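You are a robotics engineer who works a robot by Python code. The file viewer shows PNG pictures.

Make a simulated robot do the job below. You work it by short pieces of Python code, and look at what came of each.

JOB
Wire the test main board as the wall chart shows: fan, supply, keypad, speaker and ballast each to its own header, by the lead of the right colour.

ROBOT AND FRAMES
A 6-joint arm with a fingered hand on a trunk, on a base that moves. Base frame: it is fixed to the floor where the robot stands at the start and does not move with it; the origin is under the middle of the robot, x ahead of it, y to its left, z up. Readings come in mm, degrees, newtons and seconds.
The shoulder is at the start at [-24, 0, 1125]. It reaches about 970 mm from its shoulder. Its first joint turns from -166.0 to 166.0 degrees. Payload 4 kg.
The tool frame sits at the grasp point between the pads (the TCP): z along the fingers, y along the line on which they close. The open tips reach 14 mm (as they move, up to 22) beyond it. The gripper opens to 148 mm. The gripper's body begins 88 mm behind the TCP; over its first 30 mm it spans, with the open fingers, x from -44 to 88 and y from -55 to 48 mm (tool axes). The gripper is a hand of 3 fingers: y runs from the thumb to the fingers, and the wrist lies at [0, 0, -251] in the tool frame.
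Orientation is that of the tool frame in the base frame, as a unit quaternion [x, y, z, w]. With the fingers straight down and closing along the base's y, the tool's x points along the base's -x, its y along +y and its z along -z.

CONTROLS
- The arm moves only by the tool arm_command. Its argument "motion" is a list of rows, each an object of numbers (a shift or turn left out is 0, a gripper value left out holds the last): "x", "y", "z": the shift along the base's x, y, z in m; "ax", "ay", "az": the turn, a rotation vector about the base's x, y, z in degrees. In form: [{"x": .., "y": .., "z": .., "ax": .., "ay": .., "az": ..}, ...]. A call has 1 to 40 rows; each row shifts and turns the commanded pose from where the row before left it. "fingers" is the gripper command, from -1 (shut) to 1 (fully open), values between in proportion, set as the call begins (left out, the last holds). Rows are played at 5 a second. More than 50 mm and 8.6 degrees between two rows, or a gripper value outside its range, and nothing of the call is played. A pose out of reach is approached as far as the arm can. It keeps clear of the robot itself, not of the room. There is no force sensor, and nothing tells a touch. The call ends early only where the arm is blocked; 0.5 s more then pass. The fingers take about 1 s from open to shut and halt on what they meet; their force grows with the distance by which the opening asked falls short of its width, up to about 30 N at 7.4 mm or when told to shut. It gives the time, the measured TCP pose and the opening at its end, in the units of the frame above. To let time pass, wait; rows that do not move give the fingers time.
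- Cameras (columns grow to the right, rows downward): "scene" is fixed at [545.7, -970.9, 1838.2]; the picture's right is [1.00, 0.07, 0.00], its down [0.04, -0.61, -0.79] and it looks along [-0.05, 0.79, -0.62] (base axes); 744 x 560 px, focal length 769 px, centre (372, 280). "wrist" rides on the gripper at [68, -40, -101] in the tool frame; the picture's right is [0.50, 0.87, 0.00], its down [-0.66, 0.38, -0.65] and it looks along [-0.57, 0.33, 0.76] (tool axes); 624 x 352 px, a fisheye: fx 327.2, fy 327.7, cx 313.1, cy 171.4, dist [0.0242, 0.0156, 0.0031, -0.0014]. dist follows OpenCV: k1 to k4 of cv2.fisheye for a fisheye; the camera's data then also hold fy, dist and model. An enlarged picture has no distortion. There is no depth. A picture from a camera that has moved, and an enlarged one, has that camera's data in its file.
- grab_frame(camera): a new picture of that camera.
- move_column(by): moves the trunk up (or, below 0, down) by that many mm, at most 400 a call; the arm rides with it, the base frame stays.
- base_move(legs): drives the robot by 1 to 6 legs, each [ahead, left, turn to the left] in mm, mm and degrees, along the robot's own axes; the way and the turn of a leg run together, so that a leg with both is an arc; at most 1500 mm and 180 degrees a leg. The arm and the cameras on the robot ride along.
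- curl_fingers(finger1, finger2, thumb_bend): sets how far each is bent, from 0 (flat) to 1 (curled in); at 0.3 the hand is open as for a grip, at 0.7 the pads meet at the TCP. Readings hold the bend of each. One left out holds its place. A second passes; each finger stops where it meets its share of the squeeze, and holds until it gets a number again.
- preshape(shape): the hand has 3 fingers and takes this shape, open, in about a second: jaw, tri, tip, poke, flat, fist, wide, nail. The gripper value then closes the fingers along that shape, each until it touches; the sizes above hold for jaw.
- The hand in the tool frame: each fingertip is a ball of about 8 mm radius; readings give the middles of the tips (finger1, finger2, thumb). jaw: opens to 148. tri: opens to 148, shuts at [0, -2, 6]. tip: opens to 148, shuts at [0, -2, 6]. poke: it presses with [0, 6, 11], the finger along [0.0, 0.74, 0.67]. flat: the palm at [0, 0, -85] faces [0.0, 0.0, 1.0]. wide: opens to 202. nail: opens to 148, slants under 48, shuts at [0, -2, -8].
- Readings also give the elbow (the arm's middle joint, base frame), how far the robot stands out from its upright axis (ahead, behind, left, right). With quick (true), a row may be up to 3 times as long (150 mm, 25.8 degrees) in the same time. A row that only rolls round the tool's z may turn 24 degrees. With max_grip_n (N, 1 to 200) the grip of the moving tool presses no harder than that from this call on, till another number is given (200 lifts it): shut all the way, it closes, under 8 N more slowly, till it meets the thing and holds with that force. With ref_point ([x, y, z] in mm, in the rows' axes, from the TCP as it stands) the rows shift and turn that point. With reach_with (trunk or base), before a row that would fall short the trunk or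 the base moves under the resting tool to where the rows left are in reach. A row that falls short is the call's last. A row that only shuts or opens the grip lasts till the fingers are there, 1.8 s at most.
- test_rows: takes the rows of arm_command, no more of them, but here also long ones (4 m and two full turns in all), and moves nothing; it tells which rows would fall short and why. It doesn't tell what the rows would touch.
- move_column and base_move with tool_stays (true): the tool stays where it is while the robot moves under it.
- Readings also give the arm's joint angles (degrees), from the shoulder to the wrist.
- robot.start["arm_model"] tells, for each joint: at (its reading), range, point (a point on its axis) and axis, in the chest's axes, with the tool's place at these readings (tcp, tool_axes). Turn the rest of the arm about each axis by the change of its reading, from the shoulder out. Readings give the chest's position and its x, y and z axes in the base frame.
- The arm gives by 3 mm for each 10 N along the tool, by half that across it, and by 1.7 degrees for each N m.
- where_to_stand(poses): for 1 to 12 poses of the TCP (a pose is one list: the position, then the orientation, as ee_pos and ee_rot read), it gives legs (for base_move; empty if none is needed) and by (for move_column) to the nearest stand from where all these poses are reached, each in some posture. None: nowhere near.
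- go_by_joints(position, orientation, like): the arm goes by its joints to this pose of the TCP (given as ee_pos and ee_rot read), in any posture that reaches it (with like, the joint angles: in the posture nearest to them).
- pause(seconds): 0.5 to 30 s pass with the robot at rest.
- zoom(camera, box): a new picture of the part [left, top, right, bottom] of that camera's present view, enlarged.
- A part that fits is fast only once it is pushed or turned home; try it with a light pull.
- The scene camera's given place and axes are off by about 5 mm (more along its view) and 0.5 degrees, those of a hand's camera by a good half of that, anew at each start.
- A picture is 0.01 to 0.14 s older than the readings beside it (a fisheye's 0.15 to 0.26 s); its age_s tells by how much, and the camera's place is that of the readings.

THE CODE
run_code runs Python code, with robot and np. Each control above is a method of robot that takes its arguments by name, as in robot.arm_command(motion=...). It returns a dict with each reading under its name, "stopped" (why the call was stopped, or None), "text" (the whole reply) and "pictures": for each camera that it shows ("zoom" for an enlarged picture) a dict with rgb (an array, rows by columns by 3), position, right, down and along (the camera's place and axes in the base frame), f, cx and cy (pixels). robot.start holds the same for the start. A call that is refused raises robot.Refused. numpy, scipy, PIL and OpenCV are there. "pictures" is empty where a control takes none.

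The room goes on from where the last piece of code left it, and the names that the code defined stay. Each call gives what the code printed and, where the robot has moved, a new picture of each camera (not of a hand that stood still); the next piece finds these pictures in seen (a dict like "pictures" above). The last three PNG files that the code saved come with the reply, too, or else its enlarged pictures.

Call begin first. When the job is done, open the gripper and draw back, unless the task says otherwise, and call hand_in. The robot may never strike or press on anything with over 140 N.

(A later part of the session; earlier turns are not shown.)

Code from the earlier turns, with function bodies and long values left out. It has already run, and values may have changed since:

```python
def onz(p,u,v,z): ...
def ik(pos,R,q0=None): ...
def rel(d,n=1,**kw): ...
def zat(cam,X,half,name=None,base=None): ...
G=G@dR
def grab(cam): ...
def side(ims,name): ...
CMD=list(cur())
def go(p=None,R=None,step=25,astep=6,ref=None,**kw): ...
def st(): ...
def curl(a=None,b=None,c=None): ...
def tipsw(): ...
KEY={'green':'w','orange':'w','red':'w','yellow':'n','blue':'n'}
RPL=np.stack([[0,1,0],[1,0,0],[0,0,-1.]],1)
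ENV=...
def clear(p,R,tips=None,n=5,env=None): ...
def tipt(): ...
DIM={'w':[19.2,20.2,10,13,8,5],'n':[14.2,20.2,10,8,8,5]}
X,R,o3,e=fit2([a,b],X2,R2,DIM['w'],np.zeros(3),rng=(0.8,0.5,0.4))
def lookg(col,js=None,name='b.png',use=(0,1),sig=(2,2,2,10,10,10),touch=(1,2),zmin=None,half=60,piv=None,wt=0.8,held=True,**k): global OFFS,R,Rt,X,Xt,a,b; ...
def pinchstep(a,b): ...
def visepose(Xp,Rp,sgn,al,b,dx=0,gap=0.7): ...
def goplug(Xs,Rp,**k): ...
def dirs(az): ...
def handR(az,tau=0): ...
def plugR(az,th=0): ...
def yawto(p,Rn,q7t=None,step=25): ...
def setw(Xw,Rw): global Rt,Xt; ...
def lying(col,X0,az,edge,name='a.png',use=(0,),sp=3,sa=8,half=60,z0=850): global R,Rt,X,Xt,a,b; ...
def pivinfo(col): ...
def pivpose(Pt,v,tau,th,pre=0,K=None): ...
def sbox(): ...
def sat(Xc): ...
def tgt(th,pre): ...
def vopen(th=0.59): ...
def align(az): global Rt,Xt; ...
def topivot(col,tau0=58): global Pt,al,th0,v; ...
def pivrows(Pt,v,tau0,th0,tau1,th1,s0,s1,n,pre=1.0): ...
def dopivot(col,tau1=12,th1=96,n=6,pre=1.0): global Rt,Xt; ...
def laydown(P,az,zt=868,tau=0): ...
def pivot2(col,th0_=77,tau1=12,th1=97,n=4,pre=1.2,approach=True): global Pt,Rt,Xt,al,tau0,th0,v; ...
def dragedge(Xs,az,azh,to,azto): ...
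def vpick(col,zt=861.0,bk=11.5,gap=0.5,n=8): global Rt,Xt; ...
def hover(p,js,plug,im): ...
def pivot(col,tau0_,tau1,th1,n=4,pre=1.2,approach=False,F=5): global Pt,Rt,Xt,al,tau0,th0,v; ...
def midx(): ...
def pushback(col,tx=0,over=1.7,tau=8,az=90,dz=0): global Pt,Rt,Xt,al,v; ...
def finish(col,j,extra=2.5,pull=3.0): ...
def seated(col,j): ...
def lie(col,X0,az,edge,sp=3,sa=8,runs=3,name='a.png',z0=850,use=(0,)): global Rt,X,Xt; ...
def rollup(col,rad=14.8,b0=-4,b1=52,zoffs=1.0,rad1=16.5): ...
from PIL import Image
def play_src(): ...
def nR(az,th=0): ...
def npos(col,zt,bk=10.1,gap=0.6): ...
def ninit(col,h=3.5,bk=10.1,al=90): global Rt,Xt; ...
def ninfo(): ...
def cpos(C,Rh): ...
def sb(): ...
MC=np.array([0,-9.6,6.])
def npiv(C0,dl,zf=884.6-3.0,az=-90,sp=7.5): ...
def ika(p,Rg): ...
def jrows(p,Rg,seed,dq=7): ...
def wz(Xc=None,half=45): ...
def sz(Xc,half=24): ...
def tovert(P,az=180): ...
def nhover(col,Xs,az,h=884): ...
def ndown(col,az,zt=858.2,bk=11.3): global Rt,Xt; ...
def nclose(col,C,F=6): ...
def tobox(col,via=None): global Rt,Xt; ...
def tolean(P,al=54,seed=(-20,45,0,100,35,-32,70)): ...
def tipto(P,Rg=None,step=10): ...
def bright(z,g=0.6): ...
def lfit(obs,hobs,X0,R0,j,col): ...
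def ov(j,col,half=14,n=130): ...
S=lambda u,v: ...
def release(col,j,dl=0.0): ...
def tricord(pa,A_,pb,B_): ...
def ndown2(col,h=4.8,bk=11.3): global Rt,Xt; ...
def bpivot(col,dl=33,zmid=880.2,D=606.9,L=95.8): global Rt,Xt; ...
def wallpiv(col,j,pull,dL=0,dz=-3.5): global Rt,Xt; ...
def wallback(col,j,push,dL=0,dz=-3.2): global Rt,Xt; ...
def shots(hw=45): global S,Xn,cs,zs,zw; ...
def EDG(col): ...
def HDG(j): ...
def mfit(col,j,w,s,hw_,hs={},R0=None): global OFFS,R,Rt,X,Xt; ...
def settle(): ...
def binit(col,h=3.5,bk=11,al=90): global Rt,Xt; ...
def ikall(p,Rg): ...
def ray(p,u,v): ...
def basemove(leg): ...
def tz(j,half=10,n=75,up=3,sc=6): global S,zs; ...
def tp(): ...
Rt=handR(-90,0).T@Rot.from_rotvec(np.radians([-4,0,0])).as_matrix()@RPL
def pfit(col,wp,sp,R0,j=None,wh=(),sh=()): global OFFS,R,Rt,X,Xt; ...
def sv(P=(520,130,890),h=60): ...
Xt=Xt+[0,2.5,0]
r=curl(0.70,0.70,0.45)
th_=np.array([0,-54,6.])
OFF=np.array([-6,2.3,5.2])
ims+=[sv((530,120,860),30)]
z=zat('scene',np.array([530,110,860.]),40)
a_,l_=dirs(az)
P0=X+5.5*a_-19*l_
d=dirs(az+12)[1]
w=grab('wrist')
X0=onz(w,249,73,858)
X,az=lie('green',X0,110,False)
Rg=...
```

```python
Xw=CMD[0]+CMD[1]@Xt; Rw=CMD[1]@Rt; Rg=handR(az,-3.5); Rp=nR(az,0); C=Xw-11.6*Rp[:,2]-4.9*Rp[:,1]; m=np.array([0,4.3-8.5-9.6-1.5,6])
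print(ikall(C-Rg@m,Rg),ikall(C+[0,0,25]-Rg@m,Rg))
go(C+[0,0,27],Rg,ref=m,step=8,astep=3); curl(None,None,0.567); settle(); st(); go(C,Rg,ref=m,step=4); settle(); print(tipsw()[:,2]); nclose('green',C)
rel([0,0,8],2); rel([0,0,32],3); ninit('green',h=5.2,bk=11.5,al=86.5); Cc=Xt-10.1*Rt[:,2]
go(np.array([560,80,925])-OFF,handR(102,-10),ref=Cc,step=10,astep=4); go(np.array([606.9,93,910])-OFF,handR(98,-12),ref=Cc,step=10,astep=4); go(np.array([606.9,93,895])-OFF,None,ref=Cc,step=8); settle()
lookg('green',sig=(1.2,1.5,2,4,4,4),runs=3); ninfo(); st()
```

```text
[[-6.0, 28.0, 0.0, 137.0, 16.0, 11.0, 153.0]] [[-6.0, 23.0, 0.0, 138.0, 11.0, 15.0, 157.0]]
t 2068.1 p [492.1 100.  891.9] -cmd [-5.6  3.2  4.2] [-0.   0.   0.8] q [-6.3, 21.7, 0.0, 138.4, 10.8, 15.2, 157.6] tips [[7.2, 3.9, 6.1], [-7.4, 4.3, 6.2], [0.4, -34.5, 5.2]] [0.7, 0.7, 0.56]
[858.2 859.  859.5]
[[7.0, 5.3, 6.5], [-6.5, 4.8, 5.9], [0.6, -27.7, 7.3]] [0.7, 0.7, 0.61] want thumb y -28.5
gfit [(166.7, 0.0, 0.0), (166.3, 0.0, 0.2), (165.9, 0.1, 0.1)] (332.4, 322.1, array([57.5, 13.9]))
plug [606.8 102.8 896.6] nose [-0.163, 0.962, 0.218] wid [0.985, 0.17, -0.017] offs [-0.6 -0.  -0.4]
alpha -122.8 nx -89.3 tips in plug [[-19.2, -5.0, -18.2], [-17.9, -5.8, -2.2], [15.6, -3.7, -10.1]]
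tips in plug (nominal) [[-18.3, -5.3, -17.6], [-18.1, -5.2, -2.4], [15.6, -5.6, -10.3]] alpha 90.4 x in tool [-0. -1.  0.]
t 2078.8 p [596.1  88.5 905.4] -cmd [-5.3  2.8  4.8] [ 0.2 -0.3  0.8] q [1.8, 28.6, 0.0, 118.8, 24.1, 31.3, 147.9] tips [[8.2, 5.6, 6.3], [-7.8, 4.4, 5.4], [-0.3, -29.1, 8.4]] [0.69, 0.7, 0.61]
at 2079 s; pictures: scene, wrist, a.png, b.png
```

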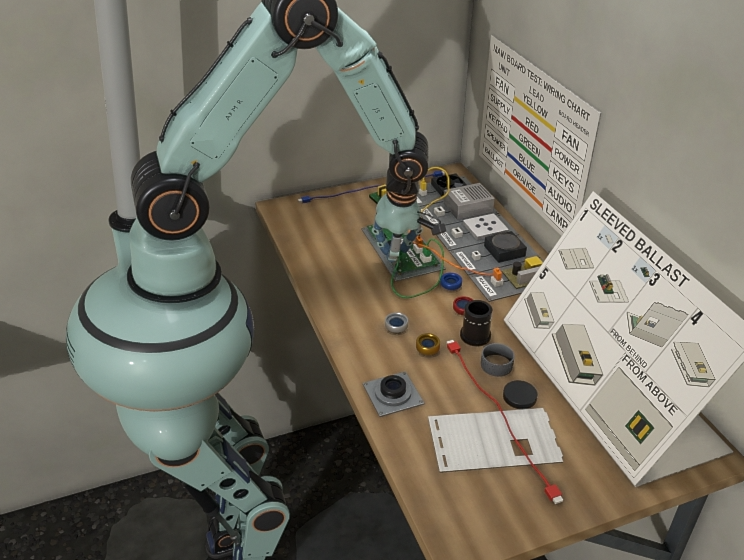

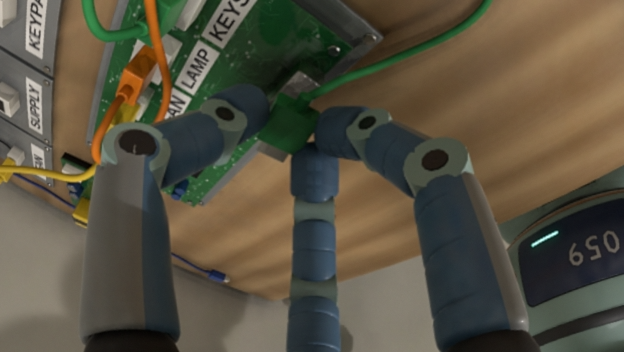

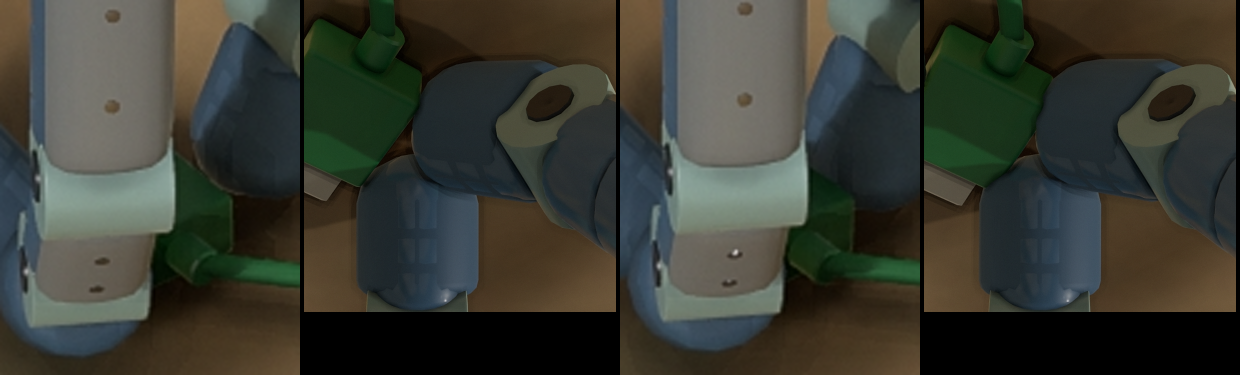

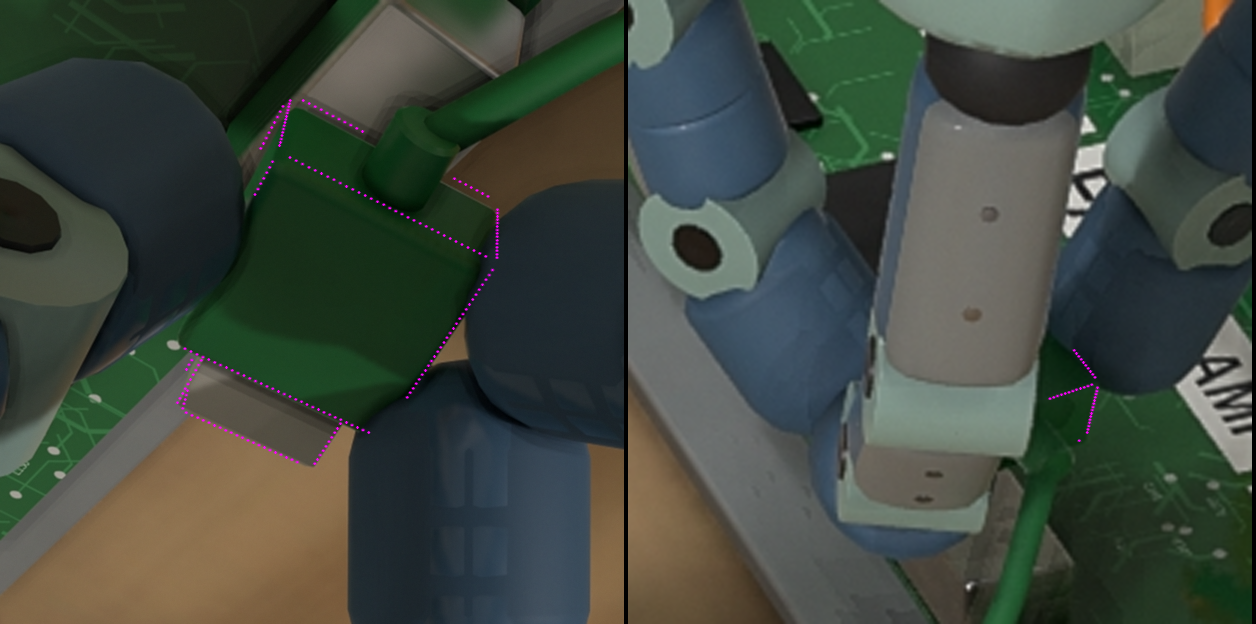

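```python
print(ENV); print(DIM,KEY,MC,OFF,RPL); st()
```

```text
(col, js=None, name='b.png', use=(0, 1), sig=(2, 2, 2, 10, 10, 10), touch=None, zmin=None, half=60, piv=None, wt=0.8, held=True, **k)
{'table': (386, 930, -560, 462, 850), 'pcb': (600, 698, 60, 250, 863), 'usb': (600.3, 613.3, 79, 108, 875.2), 'caps': (615, 632, 210, 240, 875), 'plates': (742, 915, -78, 390, 853), 'supply': (813, 902, 213, 287, 889), 'speaker': (823, 892, 30, 92, 885), 'keypad': (817, 902, 118, 192, 865), 'fan': (823, 890, 312, 378, 874), 'ballast': (821, 900, -62, -46, 885), 'bring': (666, 714, -14, 34, 866), 'rring': (660, 708, -100, -52, 866), 'tube': (640, 698, -190, -132, 928), 'silver': (514, 562, -100, -52, 866), 'gold': (546, 596, -178, -128, 868), 'mount': (420, 505, -288, -200, 885), 'wallL': (0, 1000, 462, 600, 3000), 'wallB': (930, 1100, -600, 600, 3000), 'sign': (742, 930, -560, -135, 1130), 'sfan': (776.4, 789.4, 336.4, 351.4, 867.8), 'ssupply': (774, 792, np.float64(239.34959233804636), np.float64(259.34959233804636), 868), 'skeypad': (774, 792, np.float64(145.07017414431294), np.float64(165.07017414431294), 868), 'sspeaker': (776.2, 789.2, 53.5, 68.5, 867.8), 'sballast': (774, 792, np.float64(-43.20323292462964), np.float64(-23.20323292462964), 868), 'lpcb': (660, 729, 285, 392, 857), 'ltraf': (670, 710, 350, 388, 886), 'lblock': (670, 686, 295, 337, 870), 'h0': (np.float64(663.6135884074913), np.float64(681.6135884074913), np.float64(217.20216921701572), np.float64(237.20216921701572), 877.4), 'h1': (np.float64(666.0015833092345), np.float64(679.0015833092345), np.float64(183.61255355709523), np.float64(198.61255355709523), 877.4), 'h2': (np.float64(665.990413217846), np.float64(678.990413217846), np.float64(147.50426004939402), np.float64(162.50426004939402), 877.4), 'h3':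 (np.float64(663.6106252953341), np.float64(681.6106252953341), np.float64(108.86083113317869), np.float64(128.8608311331787), 877.4), 'h4': (np.float64(663.6149024948893), np.float64(681.6149024948893), np.float64(72.82547418560408), np.float64(92.82547418560408), 877.4), 'base': (588, 708, 50, 260, 853), 'p4': (np.float64(667.6149024948893), np.float64(677.6149024948893), np.float64(73.22547418560409), np.float64(92.42547418560407), 898), 'p2': (667.5, 677.5, 147.9, 162.1, 898), 'lc1': (700.5, 712.5, 329, 341, 870), 'lc2': (703, 715, 313, 325, 870), 'lwh': (701, 724, 297, 309, 865), 'p5': (np.float64(777.8792741142018), np.float64(787.8792741142018), np.float64(336.8139468754873), np.float64(351.01394687548736), np.float64(888.8284687270323)), 'bcap': (828, 842, -28, -14, 882), 'bpcb': (811, 905, -66, 2, 857), 'bmid': (845, 900, -62, -4, 885), 'p3': (667.6, 677.6, 109.3, 128.5, 898), 'p9': (777.8, 787.8, -42.8, -23.6, 888)}
{'w': [19.2, 20.2, 10, 13, 8, 5], 'n': [14.2, 20.2, 10, 8, 8, 5]} {'green': 'w', 'orange': 'w', 'red': 'w', 'yellow': 'n', 'blue': 'n'} [ 0.  -9.6  6. ] [-6.   2.3  5.2] [[ 0.  1.  0.]
 [ 1.  0.  0.]
 [ 0.  0. -1.]]
t 2078.8 p [596.1  88.5 905.4] -cmd [-5.3  2.8  4.8] [ 0.2 -0.3  0.8] q [1.8, 28.6, 0.0, 118.8, 24.1, 31.3, 147.9] tips [[8.2, 5.6, 6.3], [-7.8, 4.4, 5.4], [-0.3, -29.1, 8.4]] [0.69, 0.7, 0.61]
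at 2079 s; pictures: none, as the robot has not moved
```

```python
s=grab('scene'); Image.fromarray(s['rgb']).resize((1488,1120),Image.BICUBIC).save('a.png')
z=zat('scene',[660,110,880],200); Image.fromarray(z['rgb']).save('b.png')
w=grab('wrist'); Image.fromarray(w['rgb']).resize((1248,704)).save('c.png')
```

```text
at 2079 s; pictures: a.png, b.png, c.png
```

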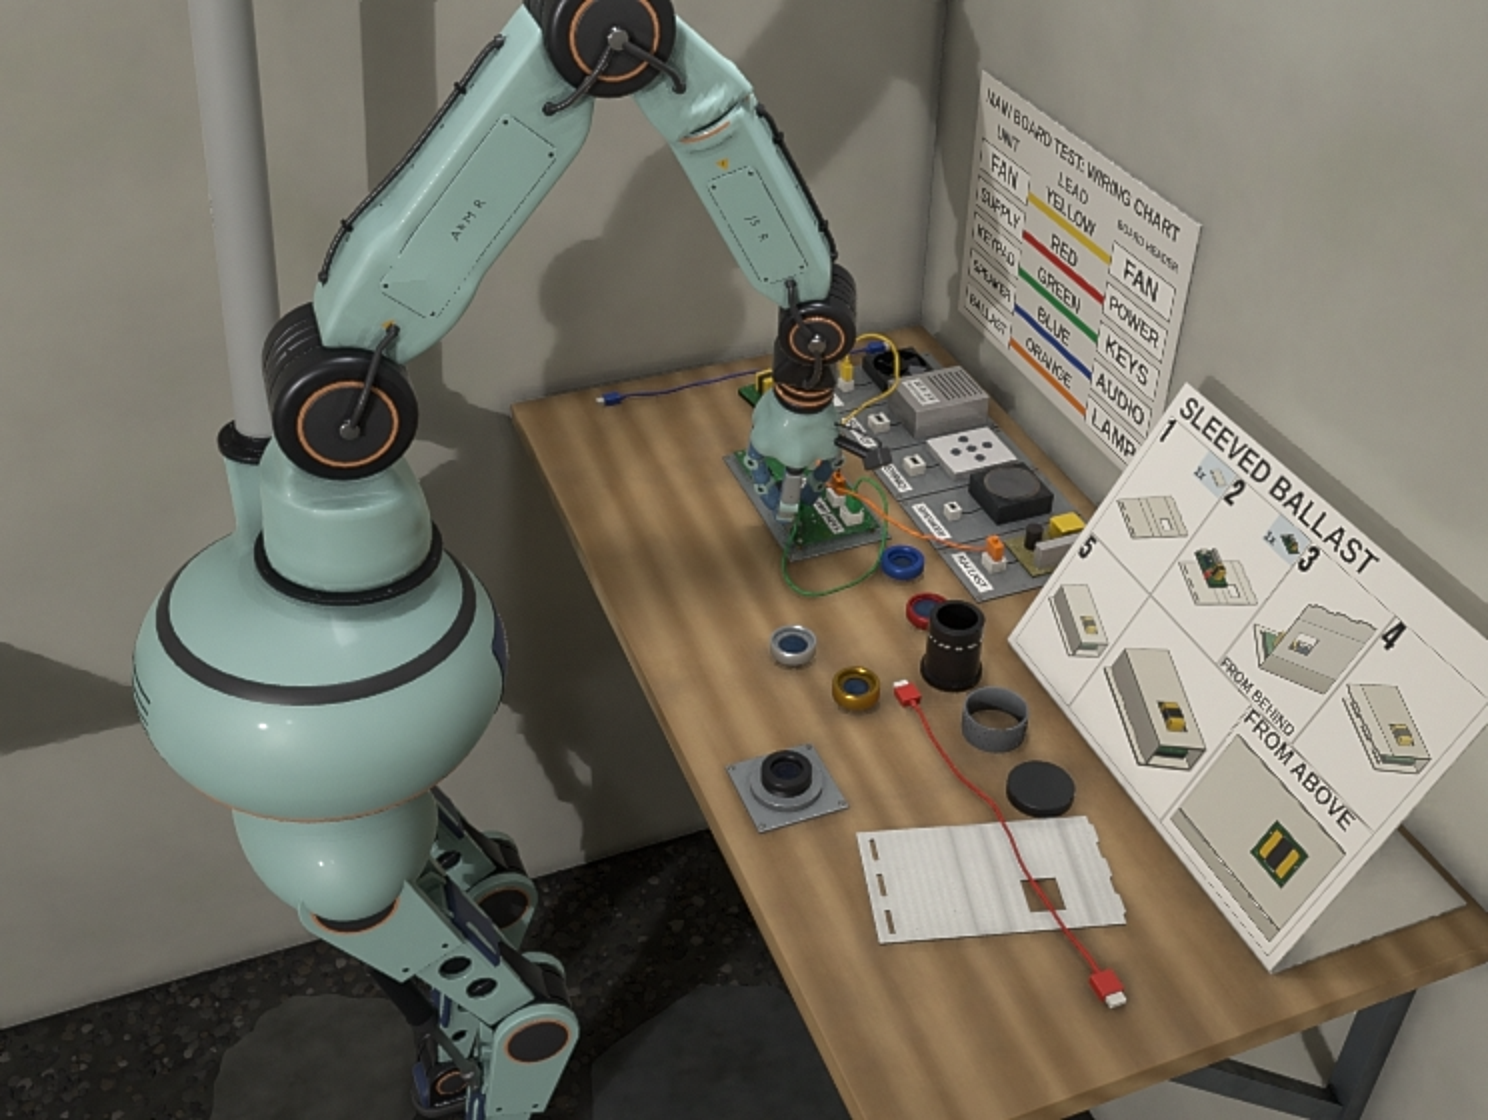

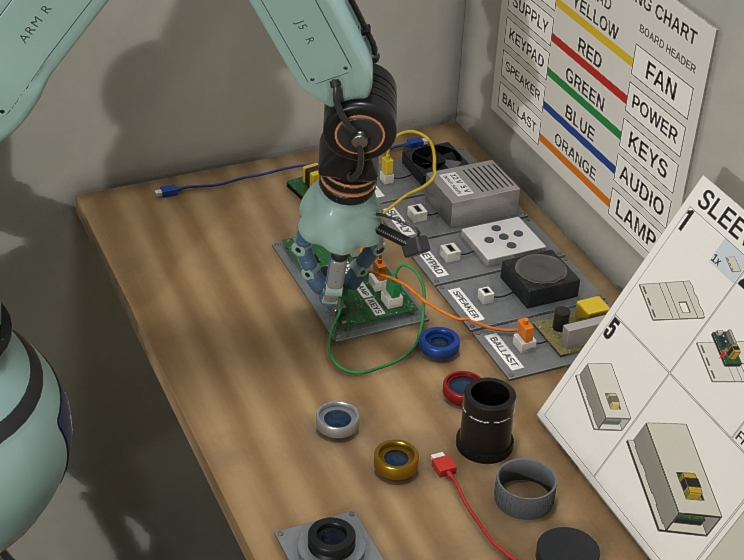

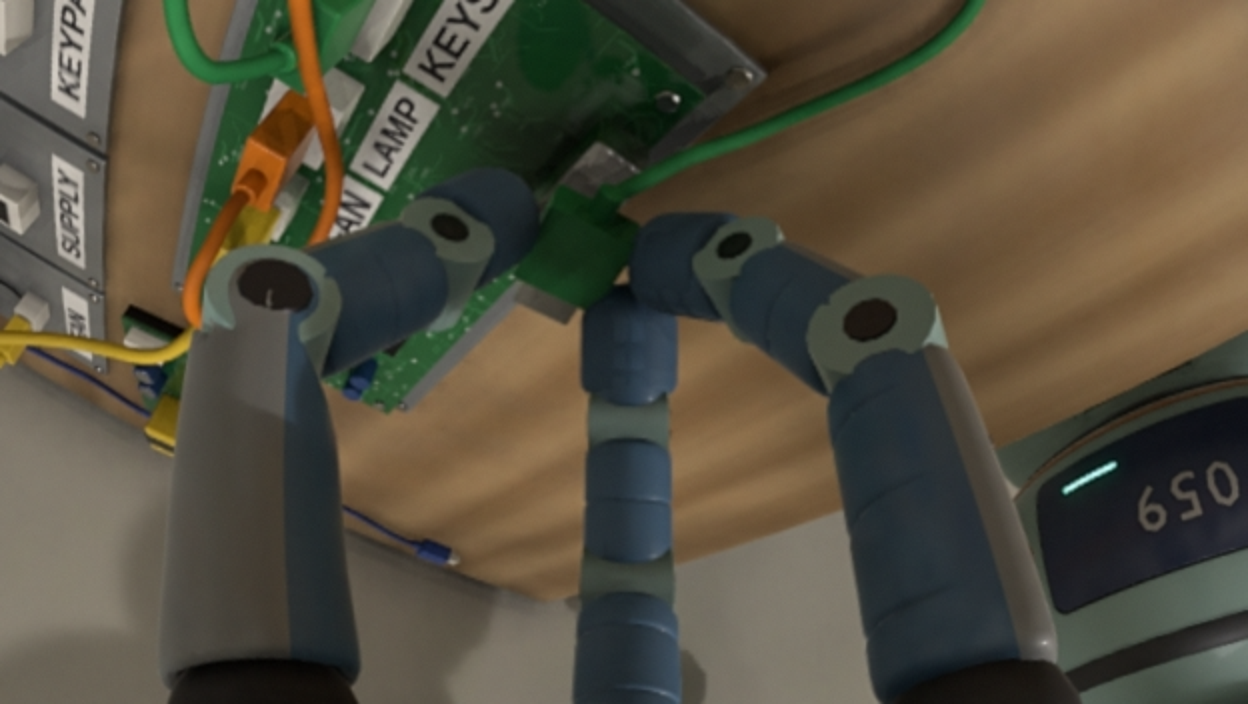

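```python
def bpivot2(col,az,taus,zmid=881.2,D=606.9,L=91.5):
    global Xt,Rt
    dl=taus[-1]
    Cc=X-10.1*R[:,2]; mc=np.array([0,-2.5-DIM[KEY[col]][0]/2,6.]); zt=(X+R@((np.array([0,4.5,6])-Xt)@Rt))[2]; dz=zt-(CMD[0]+CMD[1]@np.array([0,4.5,6]))[2]
    rel([D-Cc[0],L-Cc[1],-3],2); C0=CMD[0]+CMD[1]@mc; print(C0,'dz',dz)
    zf=zmid-dz+7.5*np.sin(np.radians(dl)); ims=[]
    for d_ in taus:
        go([C0[0],C0[1],zf-7.5*np.sin(np.radians(d_))],handR(az,-d_),ref=mc,step=3,astep=5); settle(); ims+=[sb()]
    side(ims,'a.png'); ninit(col,h=0.3,al=90-dl,bk=11); lookg(col,sig=(1.5,1.5,2,5,4,4),runs=2); ninfo(); st()
lookg('green',sig=(1.2,1.5,2,4,4,4),runs=2); ninfo(); print(X-10.1*R[:,2],R)
mc=np.array([0,-12.1,6.])
for d_ in (12,23,35):
    Rg=handR(98,-d_); p=np.array([606.9,91.5,885.5-7.5*np.sin(np.radians(d_))])-Rg@mc
    print(d_,ik(p,Rg),clear(p,Rg,n=4))
```

```text
gfit [(165.9, 0.0, 0.0), (162.0, 0.5, 1.5)] (334.5, 325.9, array([55.9, 13.7]))
plug [606.9 102.6 896.7] nose [-0.154, 0.963, 0.222] wid [0.984, 0.169, -0.049] offs [-0.7  0.1 -0.3]
alpha -167.3 nx -89.4 tips in plug [[-19.2, -4.3, -18.1], [-18.0, -5.1, -2.1], [15.6, -4.1, -9.7]]
tips in plug (nominal) [[-18.3, -4.7, -17.5], [-18.3, -4.5, -2.3], [15.5, -6.0, -10.0]] alpha 90.6 x in tool [-0.  -1.   0.1]
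[608.5  92.9 894.5] [[ 1.  -0.1 -0.2]
 [ 0.2  0.2  1. ]
 [-0.  -1.   0.2]]
12 (array([  1.6,  30.7,   0. , 118.8,  25.1,  29.3, 147.7]), np.True_) [('f1.0', 'usb', 3.4), ('f3.0', 'usb', 3.7), ('f2.0', 'usb', 6.9), ('f3.0', 'pcb', 10.2)]
23 (array([  7.5,  33.8,   0. , 116.5,  39.5,  37.6, 129.7]), np.True_) [('f1.0', 'usb', 2.1), ('f3.0', 'usb', 3.0), ('f2.0', 'usb', 6.8), ('f3.0', 'pcb', 9.0)]
35 (array([ 13.1,  38.8,   0. , 112.9,  47.5,  48.5, 118.2]), np.True_) [('f1.0', 'usb', 1.6), ('f3.0', 'usb', 2.5), ('f2.0', 'usb', 6.7), ('f3.0', 'pcb', 7.9)]
at 2079 s; pictures: b.png
```

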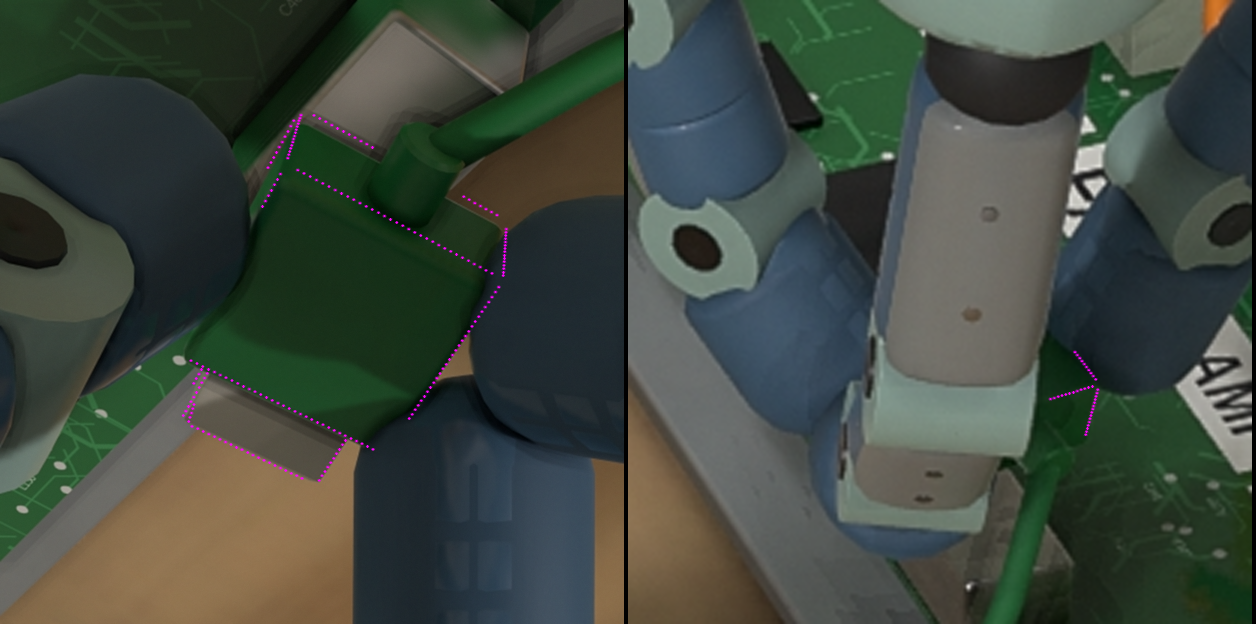

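```python
bpivot2('green',98,(12,23,34),zmid=881.0,L=92)
```

```text
[611.6  87.7 891.7] dz 5.15416631256744
gfit [(205.5, 0.0, 0.0), (205.4, 0.5, 1.0)] (423.6, 419.5, array([57.3, 22.4]))
plug [606.6 101.7 880.1] nose [-0.12, 0.993, -0.012] wid [0.993, 0.12, 0.009] offs [-0.5 -0.4 -0.7]
alpha 2.9 nx -55.5 tips in plug [[-19.3, 4.3, -17.6], [-18.5, -5.4, -4.9], [14.2, -0.4, -9.5]]
tips in plug (nominal) [[-18.4, 3.8, -17.3], [-18.8, -4.8, -4.7], [14.2, -0.2, -9.8]] alpha 55.6 x in tool [ 0. -1. -0.]
t 2084.2 p [594.9  85.4 885.2] -cmd [-5.2  2.7  4.4] [-0.2 -0.7  0.6] q [12.8, 38.1, 0.0, 113.5, 47.3, 47.3, 117.8] tips [[8.2, 5.6, 6.3], [-7.8, 4.4, 5.4], [-0.3, -28.1, 6.5]] [0.69, 0.7, 0.61]
at 2084 s; pictures: scene, wrist, a.png, b.png
```

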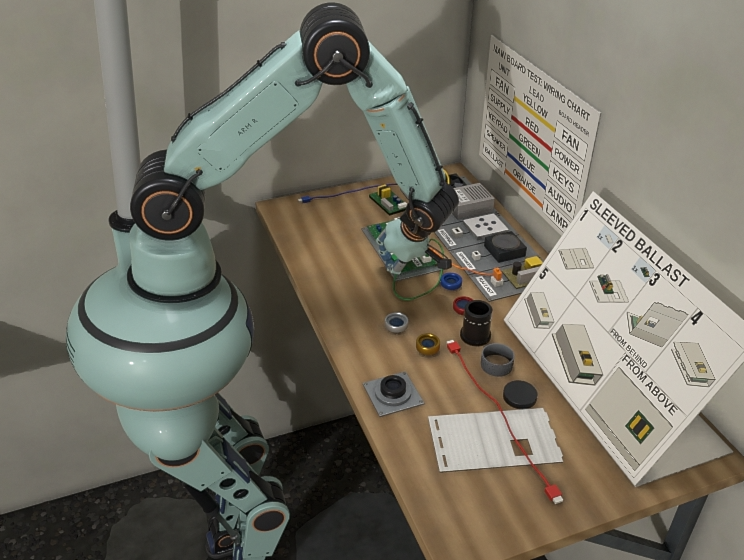

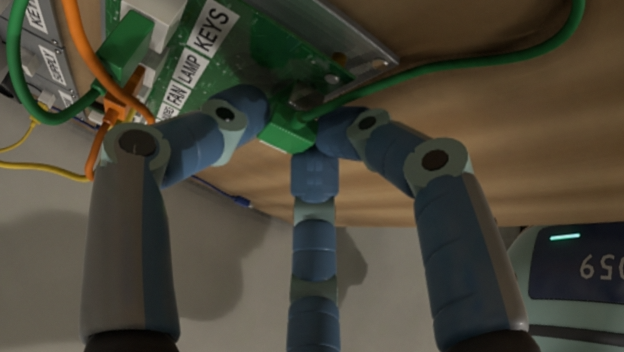

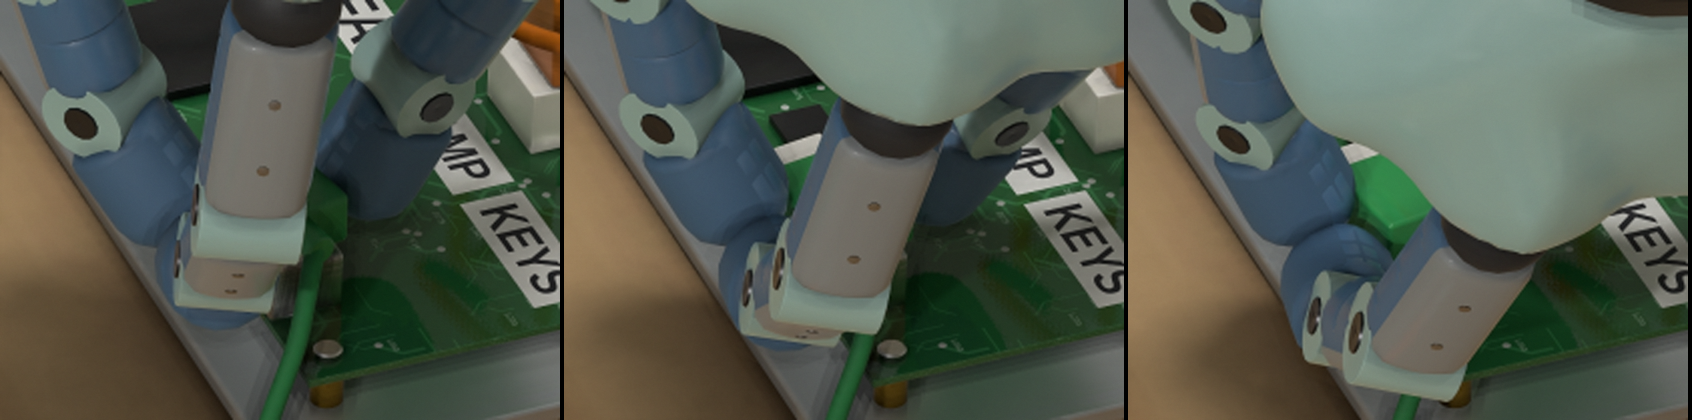

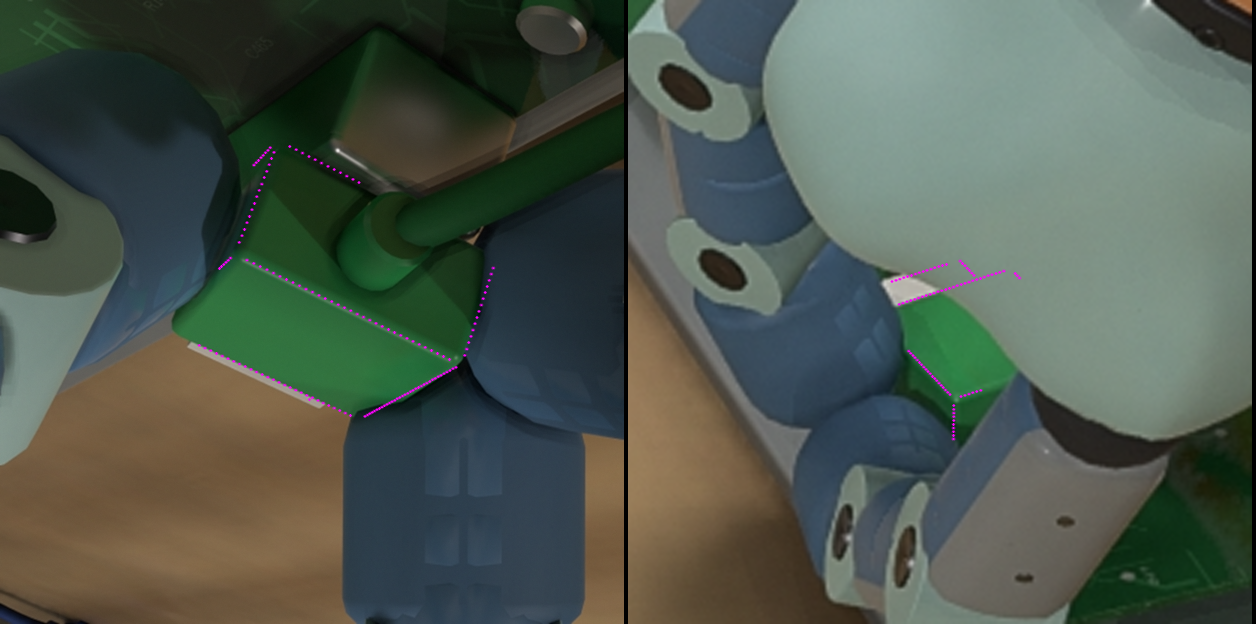

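```python
rel([0,0,8],2); rel([0,0,40],3); settle()
lookg('green',sig=(1.2,1.5,2,4,4,4),runs=2); ninfo()
for lean in (50,53,56,59,62):
    Rg=handR(180,lean); p=G[7]+[0,0,-8]-Rg@tipt()
    print(lean,clear(p,Rg,n=5),ik(p,Rg,(12,35,0,118,-15,-40,94)))
z=zat('scene',[700,110,900],130); Image.fromarray(z['rgb']).save('a.png')
```

```text
gfit [(215.0, 0.0, 0.0), (214.5, 0.3, 0.4)] (411.9, 409.3, array([66.8, 25.7]))
plug [604.1 102.4 927.3] nose [-0.169, 0.985, 0.019] wid [0.985, 0.17, -0.02] offs [-0.3 -0.3 -0.5]
alpha -2.3 nx -57.4 tips in plug [[-18.6, 3.5, -18.9], [-17.5, -5.9, -5.9], [15.1, -2.0, -12.4]]
tips in plug (nominal) [[-17.8, 2.9, -18.6], [-17.7, -5.3, -5.8], [15.1, -1.8, -12.6]] alpha 57.4 x in tool [-0. -1.  0.]
50 [('f2.0', 'skeypad', 1.3), ('f3.0', 'skeypad', 4.6), ('palm2', 'p3', 6.7), ('f2.1', 'plates', 7.0), ('f2.0', 'plates', 9.8)] (array([-12.4,  43.3,   0. , 117.3,  16.8, -36.8,  83.3]), np.True_)
53 [('palm2', 'p3', 0.9), ('f2.0', 'skeypad', 1.1), ('f3.0', 'skeypad', 4.6), ('f2.1', 'plates', 5.6), ('f2.1', 'table', 8.6)] (array([-12.7,  44.4,   0. , 118.5,  15.8, -42. ,  84.6]), np.True_)
56 [('palm2', 'p3', -4.7), ('f2.0', 'skeypad', 0.9), ('f2.1', 'plates', 4.3), ('f3.0', 'skeypad', 4.6), ('f2.1', 'table', 7.3)] (array([-12.9,  45.6,   0. , 119.5,  15.1, -47.3,  85.6]), np.True_)
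59 [('palm2', 'p3', -10.3), ('f2.0', 'skeypad', 0.7), ('f2.1', 'plates', 2.9), ('f3.0', 'skeypad', 4.5), ('palm', 'p2', 4.8)] (array([-13.1,  47.1,   0. , 120.3,  14.6, -52.4,  86.5]), np.True_)
62 [('palm2', 'p3', -16.1), ('palm', 'p2', -0.9), ('f2.0', 'skeypad', 0.4), ('palm', 'p3', 0.8), ('f2.1', 'plates', 1.5)] (array([-13.3,  48.7,   0. , 120.9,  14.3, -57.5,  87.2]), np.True_)
at 2087 s; pictures: scene, wrist, b.png, a.png
```

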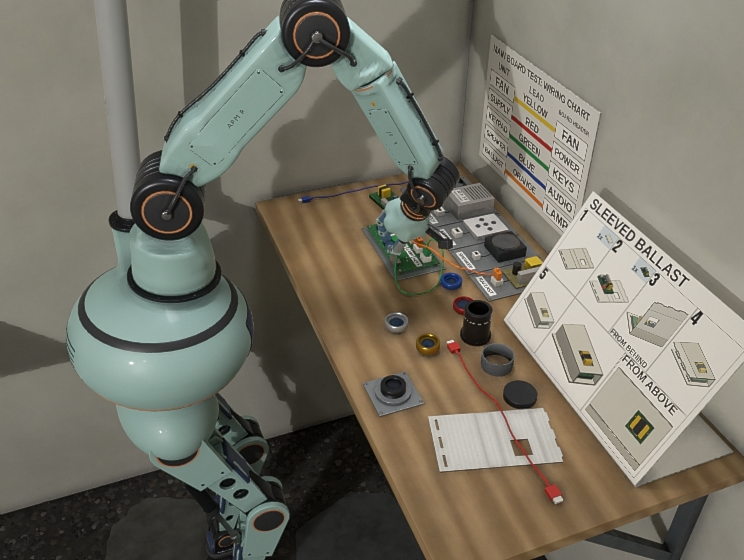

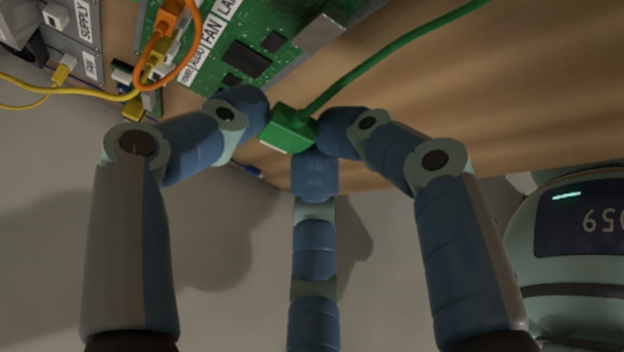

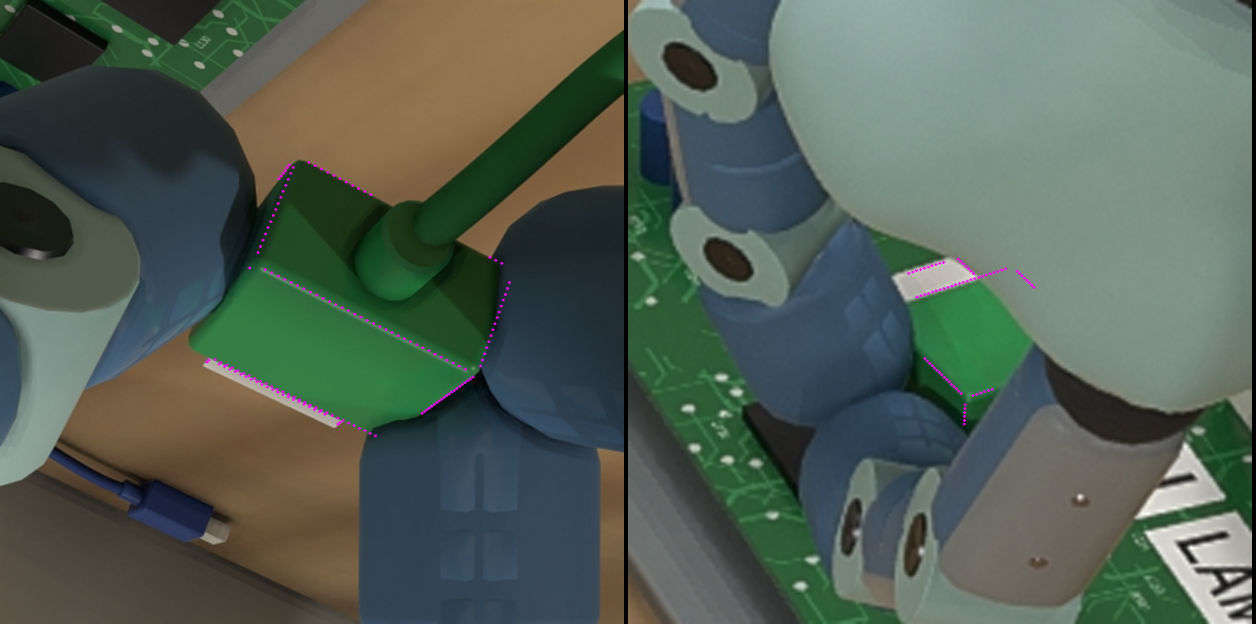

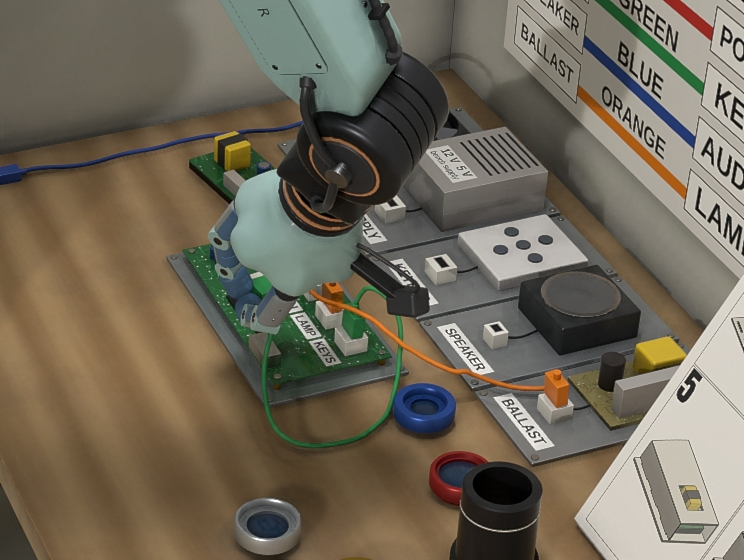

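```python
go([630,90,975],handR(110,-25),ref=MC,step=12,astep=6)
go([670,95,990],handR(180,0),ref=MC,step=12,astep=7); settle(); st()
z=zat('scene',[700,110,920],150); Image.fromarray(z['rgb']).save('a.png')
```

```text
t 2091.1 p [ 663.1   89.  1000.4] -cmd [-6.9  3.6  4.4] [-0.   0.4  0.7] q [-4.8, 24.0, 0.0, 103.5, -0.6, 47.1, 94.1] tips [[8.2, 5.6, 6.3], [-7.8, 4.4, 5.4], [-0.3, -28.1, 6.5]] [0.69, 0.7, 0.61]
at 2091 s; pictures: scene, wrist, a.png
```

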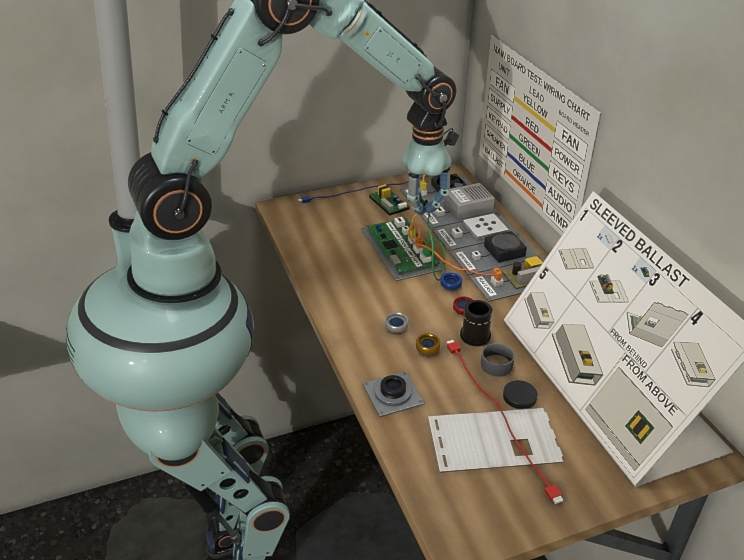

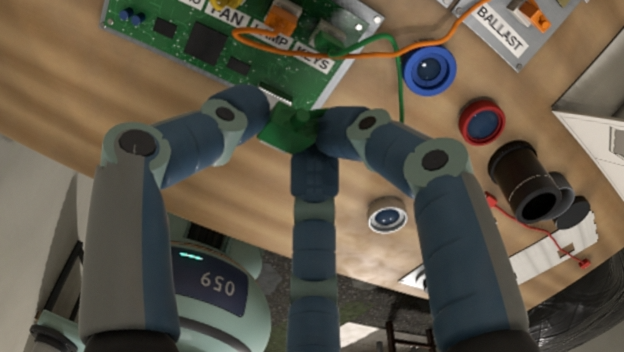

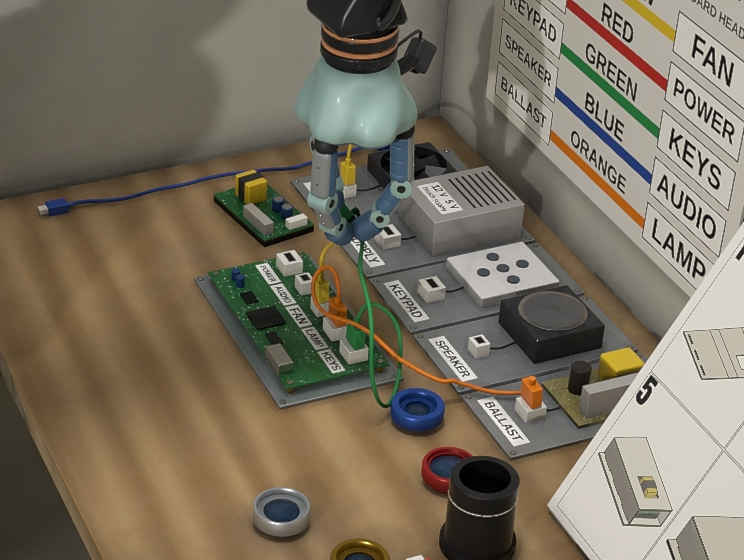

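```python
lookg('green',sig=(1.5,2,2,6,5,5),runs=3); ninfo()
```

```text
gfit [(177.9, 0.0, 0.0), (176.5, 1.9, 6.0), (175.5, 1.9, 7.2)] (492.7, 483.0, array([26.2,  8.2]))
plug [655.7 102.2 992.1] nose [-0.999, -0.021, -0.031] wid [-0.019, 0.998, -0.065] offs [-0.6  0.2 -0.1]
alpha -14.7 nx -87.8 tips in plug [[-19.4, -0.1, -15.6], [-18.1, -1.6, 0.4], [14.3, -2.4, -7.4]]
tips in plug (nominal) [[-18.5, -0.5, -15.0], [-18.4, -1.0, 0.2], [14.3, -2.4, -7.7]] alpha 87.9 x in tool [-0.  -1.   0.1]
at 2091 s; pictures: b.png
```

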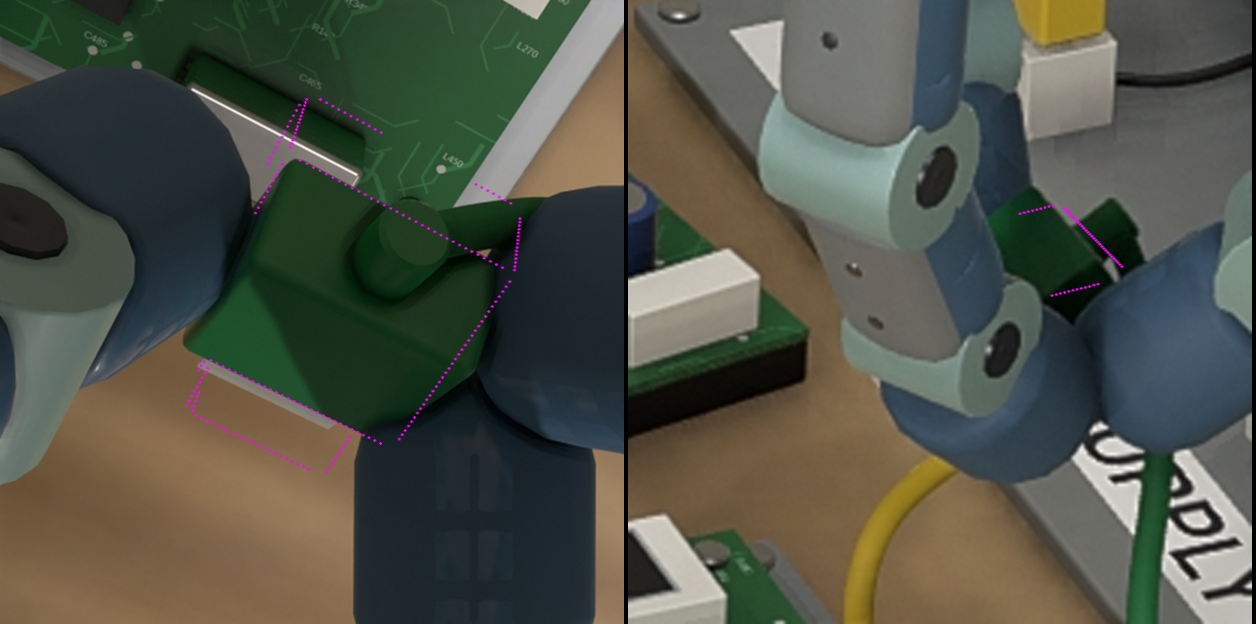

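```python
ninit('green',h=1.2,al=57.4,bk=12.2)
tolean([770,140,985],53,seed=(-12,35,0,110,15,-35,84)); settle(); st()
lookg('green',sig=(1,1.2,1.2,3,3,3),runs=2); ninfo()
z=zat('scene',[720,110,920],150); Image.fromarray(z['rgb']).save('a.png')
```

```text
[ -4.  25.   0. 103.  -1.  47.  94.] [-12.  28.   0. 125.  19. -32.  80.] 15 path [[680.0, 95.0, 988.0], [708.0, 118.0, 971.0], [732.0, 133.0, 964.0], [750.0, 139.0, 967.0], [762.0, 137.0, 977.0]]
None
t 2095.0 p [760.1 132.5 991.9] -cmd [-5.1  2.1  3.3] [-0.5  0.1  0.4] q [-12.2, 26.6, 0.0, 125.6, 19.4, -31.8, 78.8] tips [[8.2, 5.6, 6.3], [-7.8, 4.4, 5.4], [-0.3, -28.1, 6.5]] [0.69, 0.7, 0.61]
gfit [(260.4, 0.0, 0.0), (259.9, 0.3, 0.9)] (541.7, 530.6, array([64.9, 36.8]))
plug [764.1 145.4 977.3] nose [-0.132, -0.015, -0.991] wid [0.013, 1.0, -0.016] offs [0.2 0.1 0.3]
alpha -0.6 nx -60.5 tips in plug [[-19.1, 3.5, -18.1], [-18.0, -5.2, -4.7], [14.6, -1.2, -10.8]]
tips in plug (nominal) [[-18.2, 2.9, -17.8], [-18.3, -4.6, -4.5], [14.6, -1.1, -11.1]] alpha 60.5 x in tool [ 0. -1.  0.]
at 2095 s; pictures: scene, wrist, b.png, a.png
```

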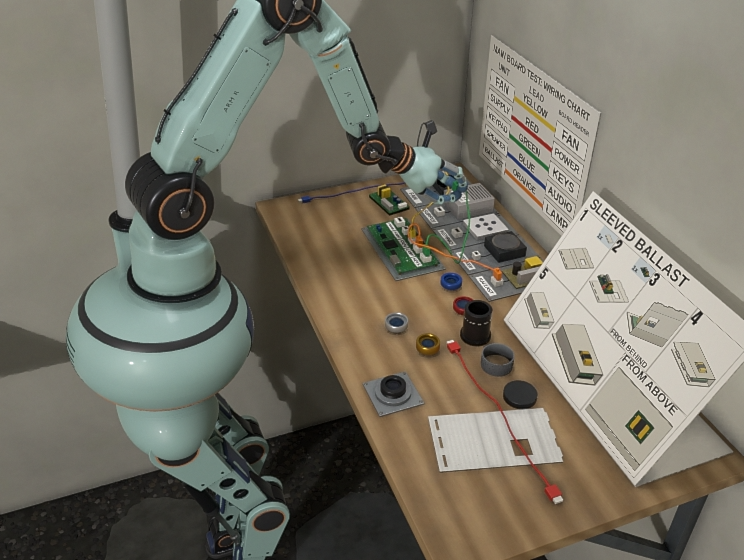

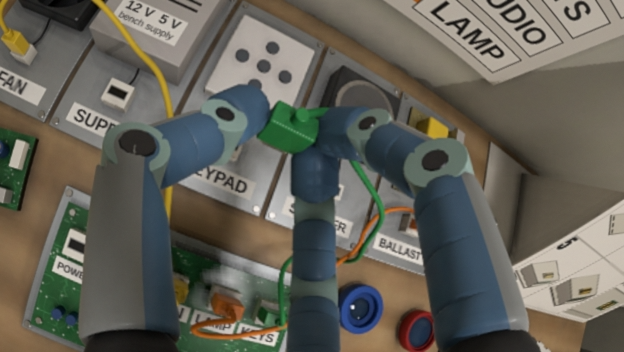

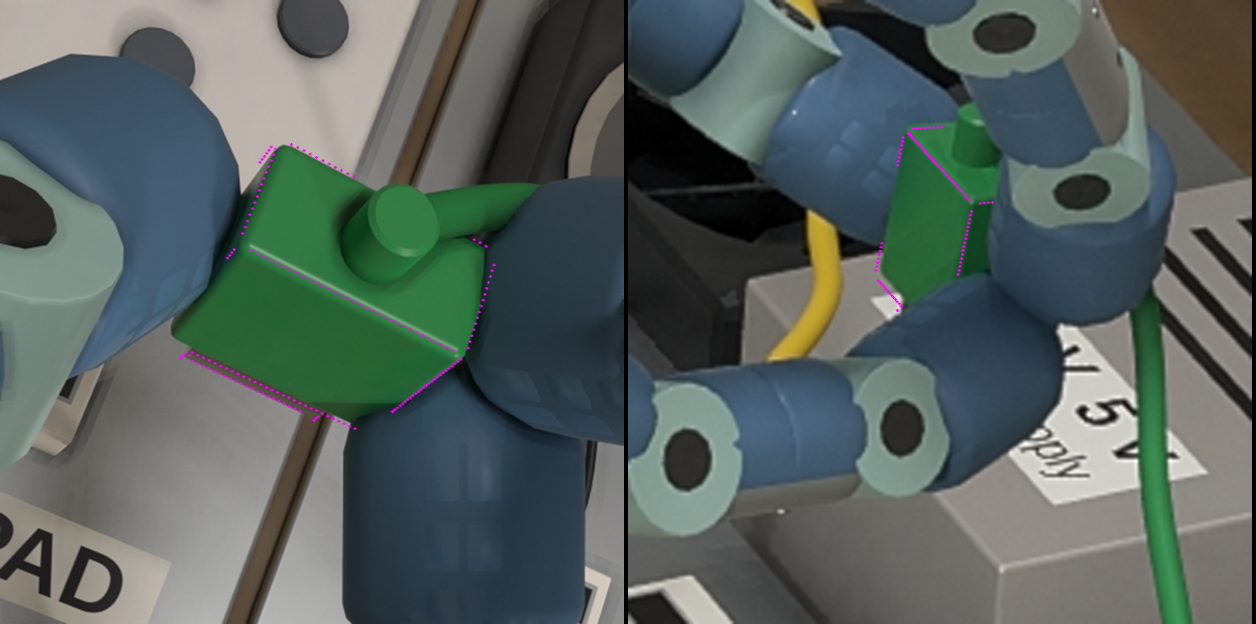

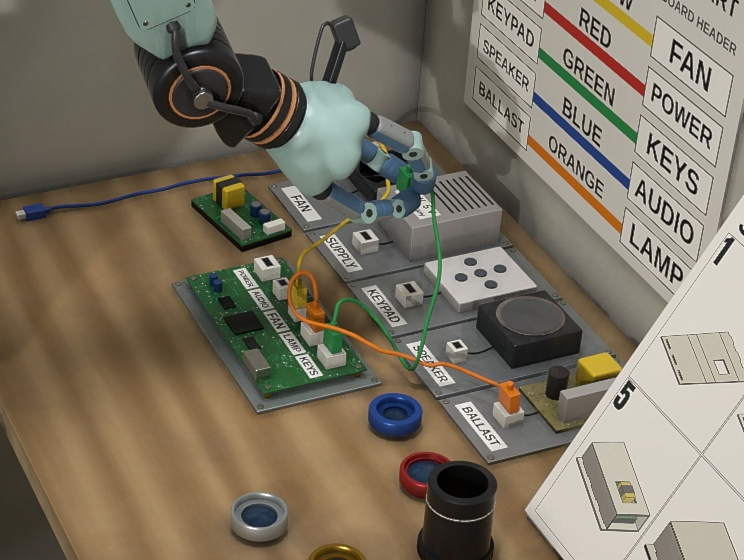

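```python
Rg=handR(180,55)
tipto(G[7]+[6,-12,50],Rg); tipto(G[7]+[6,-8,25],Rg); tipto(G[7]+[5,0,14],Rg,step=5); settle(); st()
lookg('green',js=[7],sig=(1,1.2,1.2,3,3,3),runs=2); ninfo()
z=zat('scene',[720,130,900],90); Image.fromarray(z['rgb']).save('a.png')
```

```text
t 2099.0 p [783.7 141.7 904.2] -cmd [-5.8  2.3  4.9] [-0.3  0.2  0.6] q [-12.5, 42.1, 0.0, 119.1, 15.4, -42.3, 83.9] tips [[8.2, 5.6, 6.3], [-7.8, 4.4, 5.4], [-0.3, -28.1, 6.5]] [0.69, 0.7, 0.61]
camfix [ 0.4 -1.3  0.2] 189.5
gfit [(259.7, 0.0, 0.0), (257.2, 0.1, 0.2)] (529.4, 517.7, array([64.2, 40.7]))
plug [789.4 154.2 890.1] nose [-0.073, -0.025, -0.997] wid [0.012, 1.0, -0.026] offs [-0.2  0.2  0.1]
alpha -2.1 nx -59.0 tips in plug [[-19.1, 3.6, -17.3], [-17.9, -5.4, -4.1], [14.6, -1.4, -10.6]]
tip-slot [ 6.  -1.1 14.3] shoulder [ 6.5 -0.9 22.3] rot err [-1.4  4.2 -0.7]
tips in plug (nominal) [[-18.3, 3.0, -17.0], [-18.2, -4.8, -4.0], [14.6, -1.3, -10.8]] alpha 59.0 x in tool [-0. -1.  0.]
at 2099 s; pictures: scene, wrist, b.png, a.png
```

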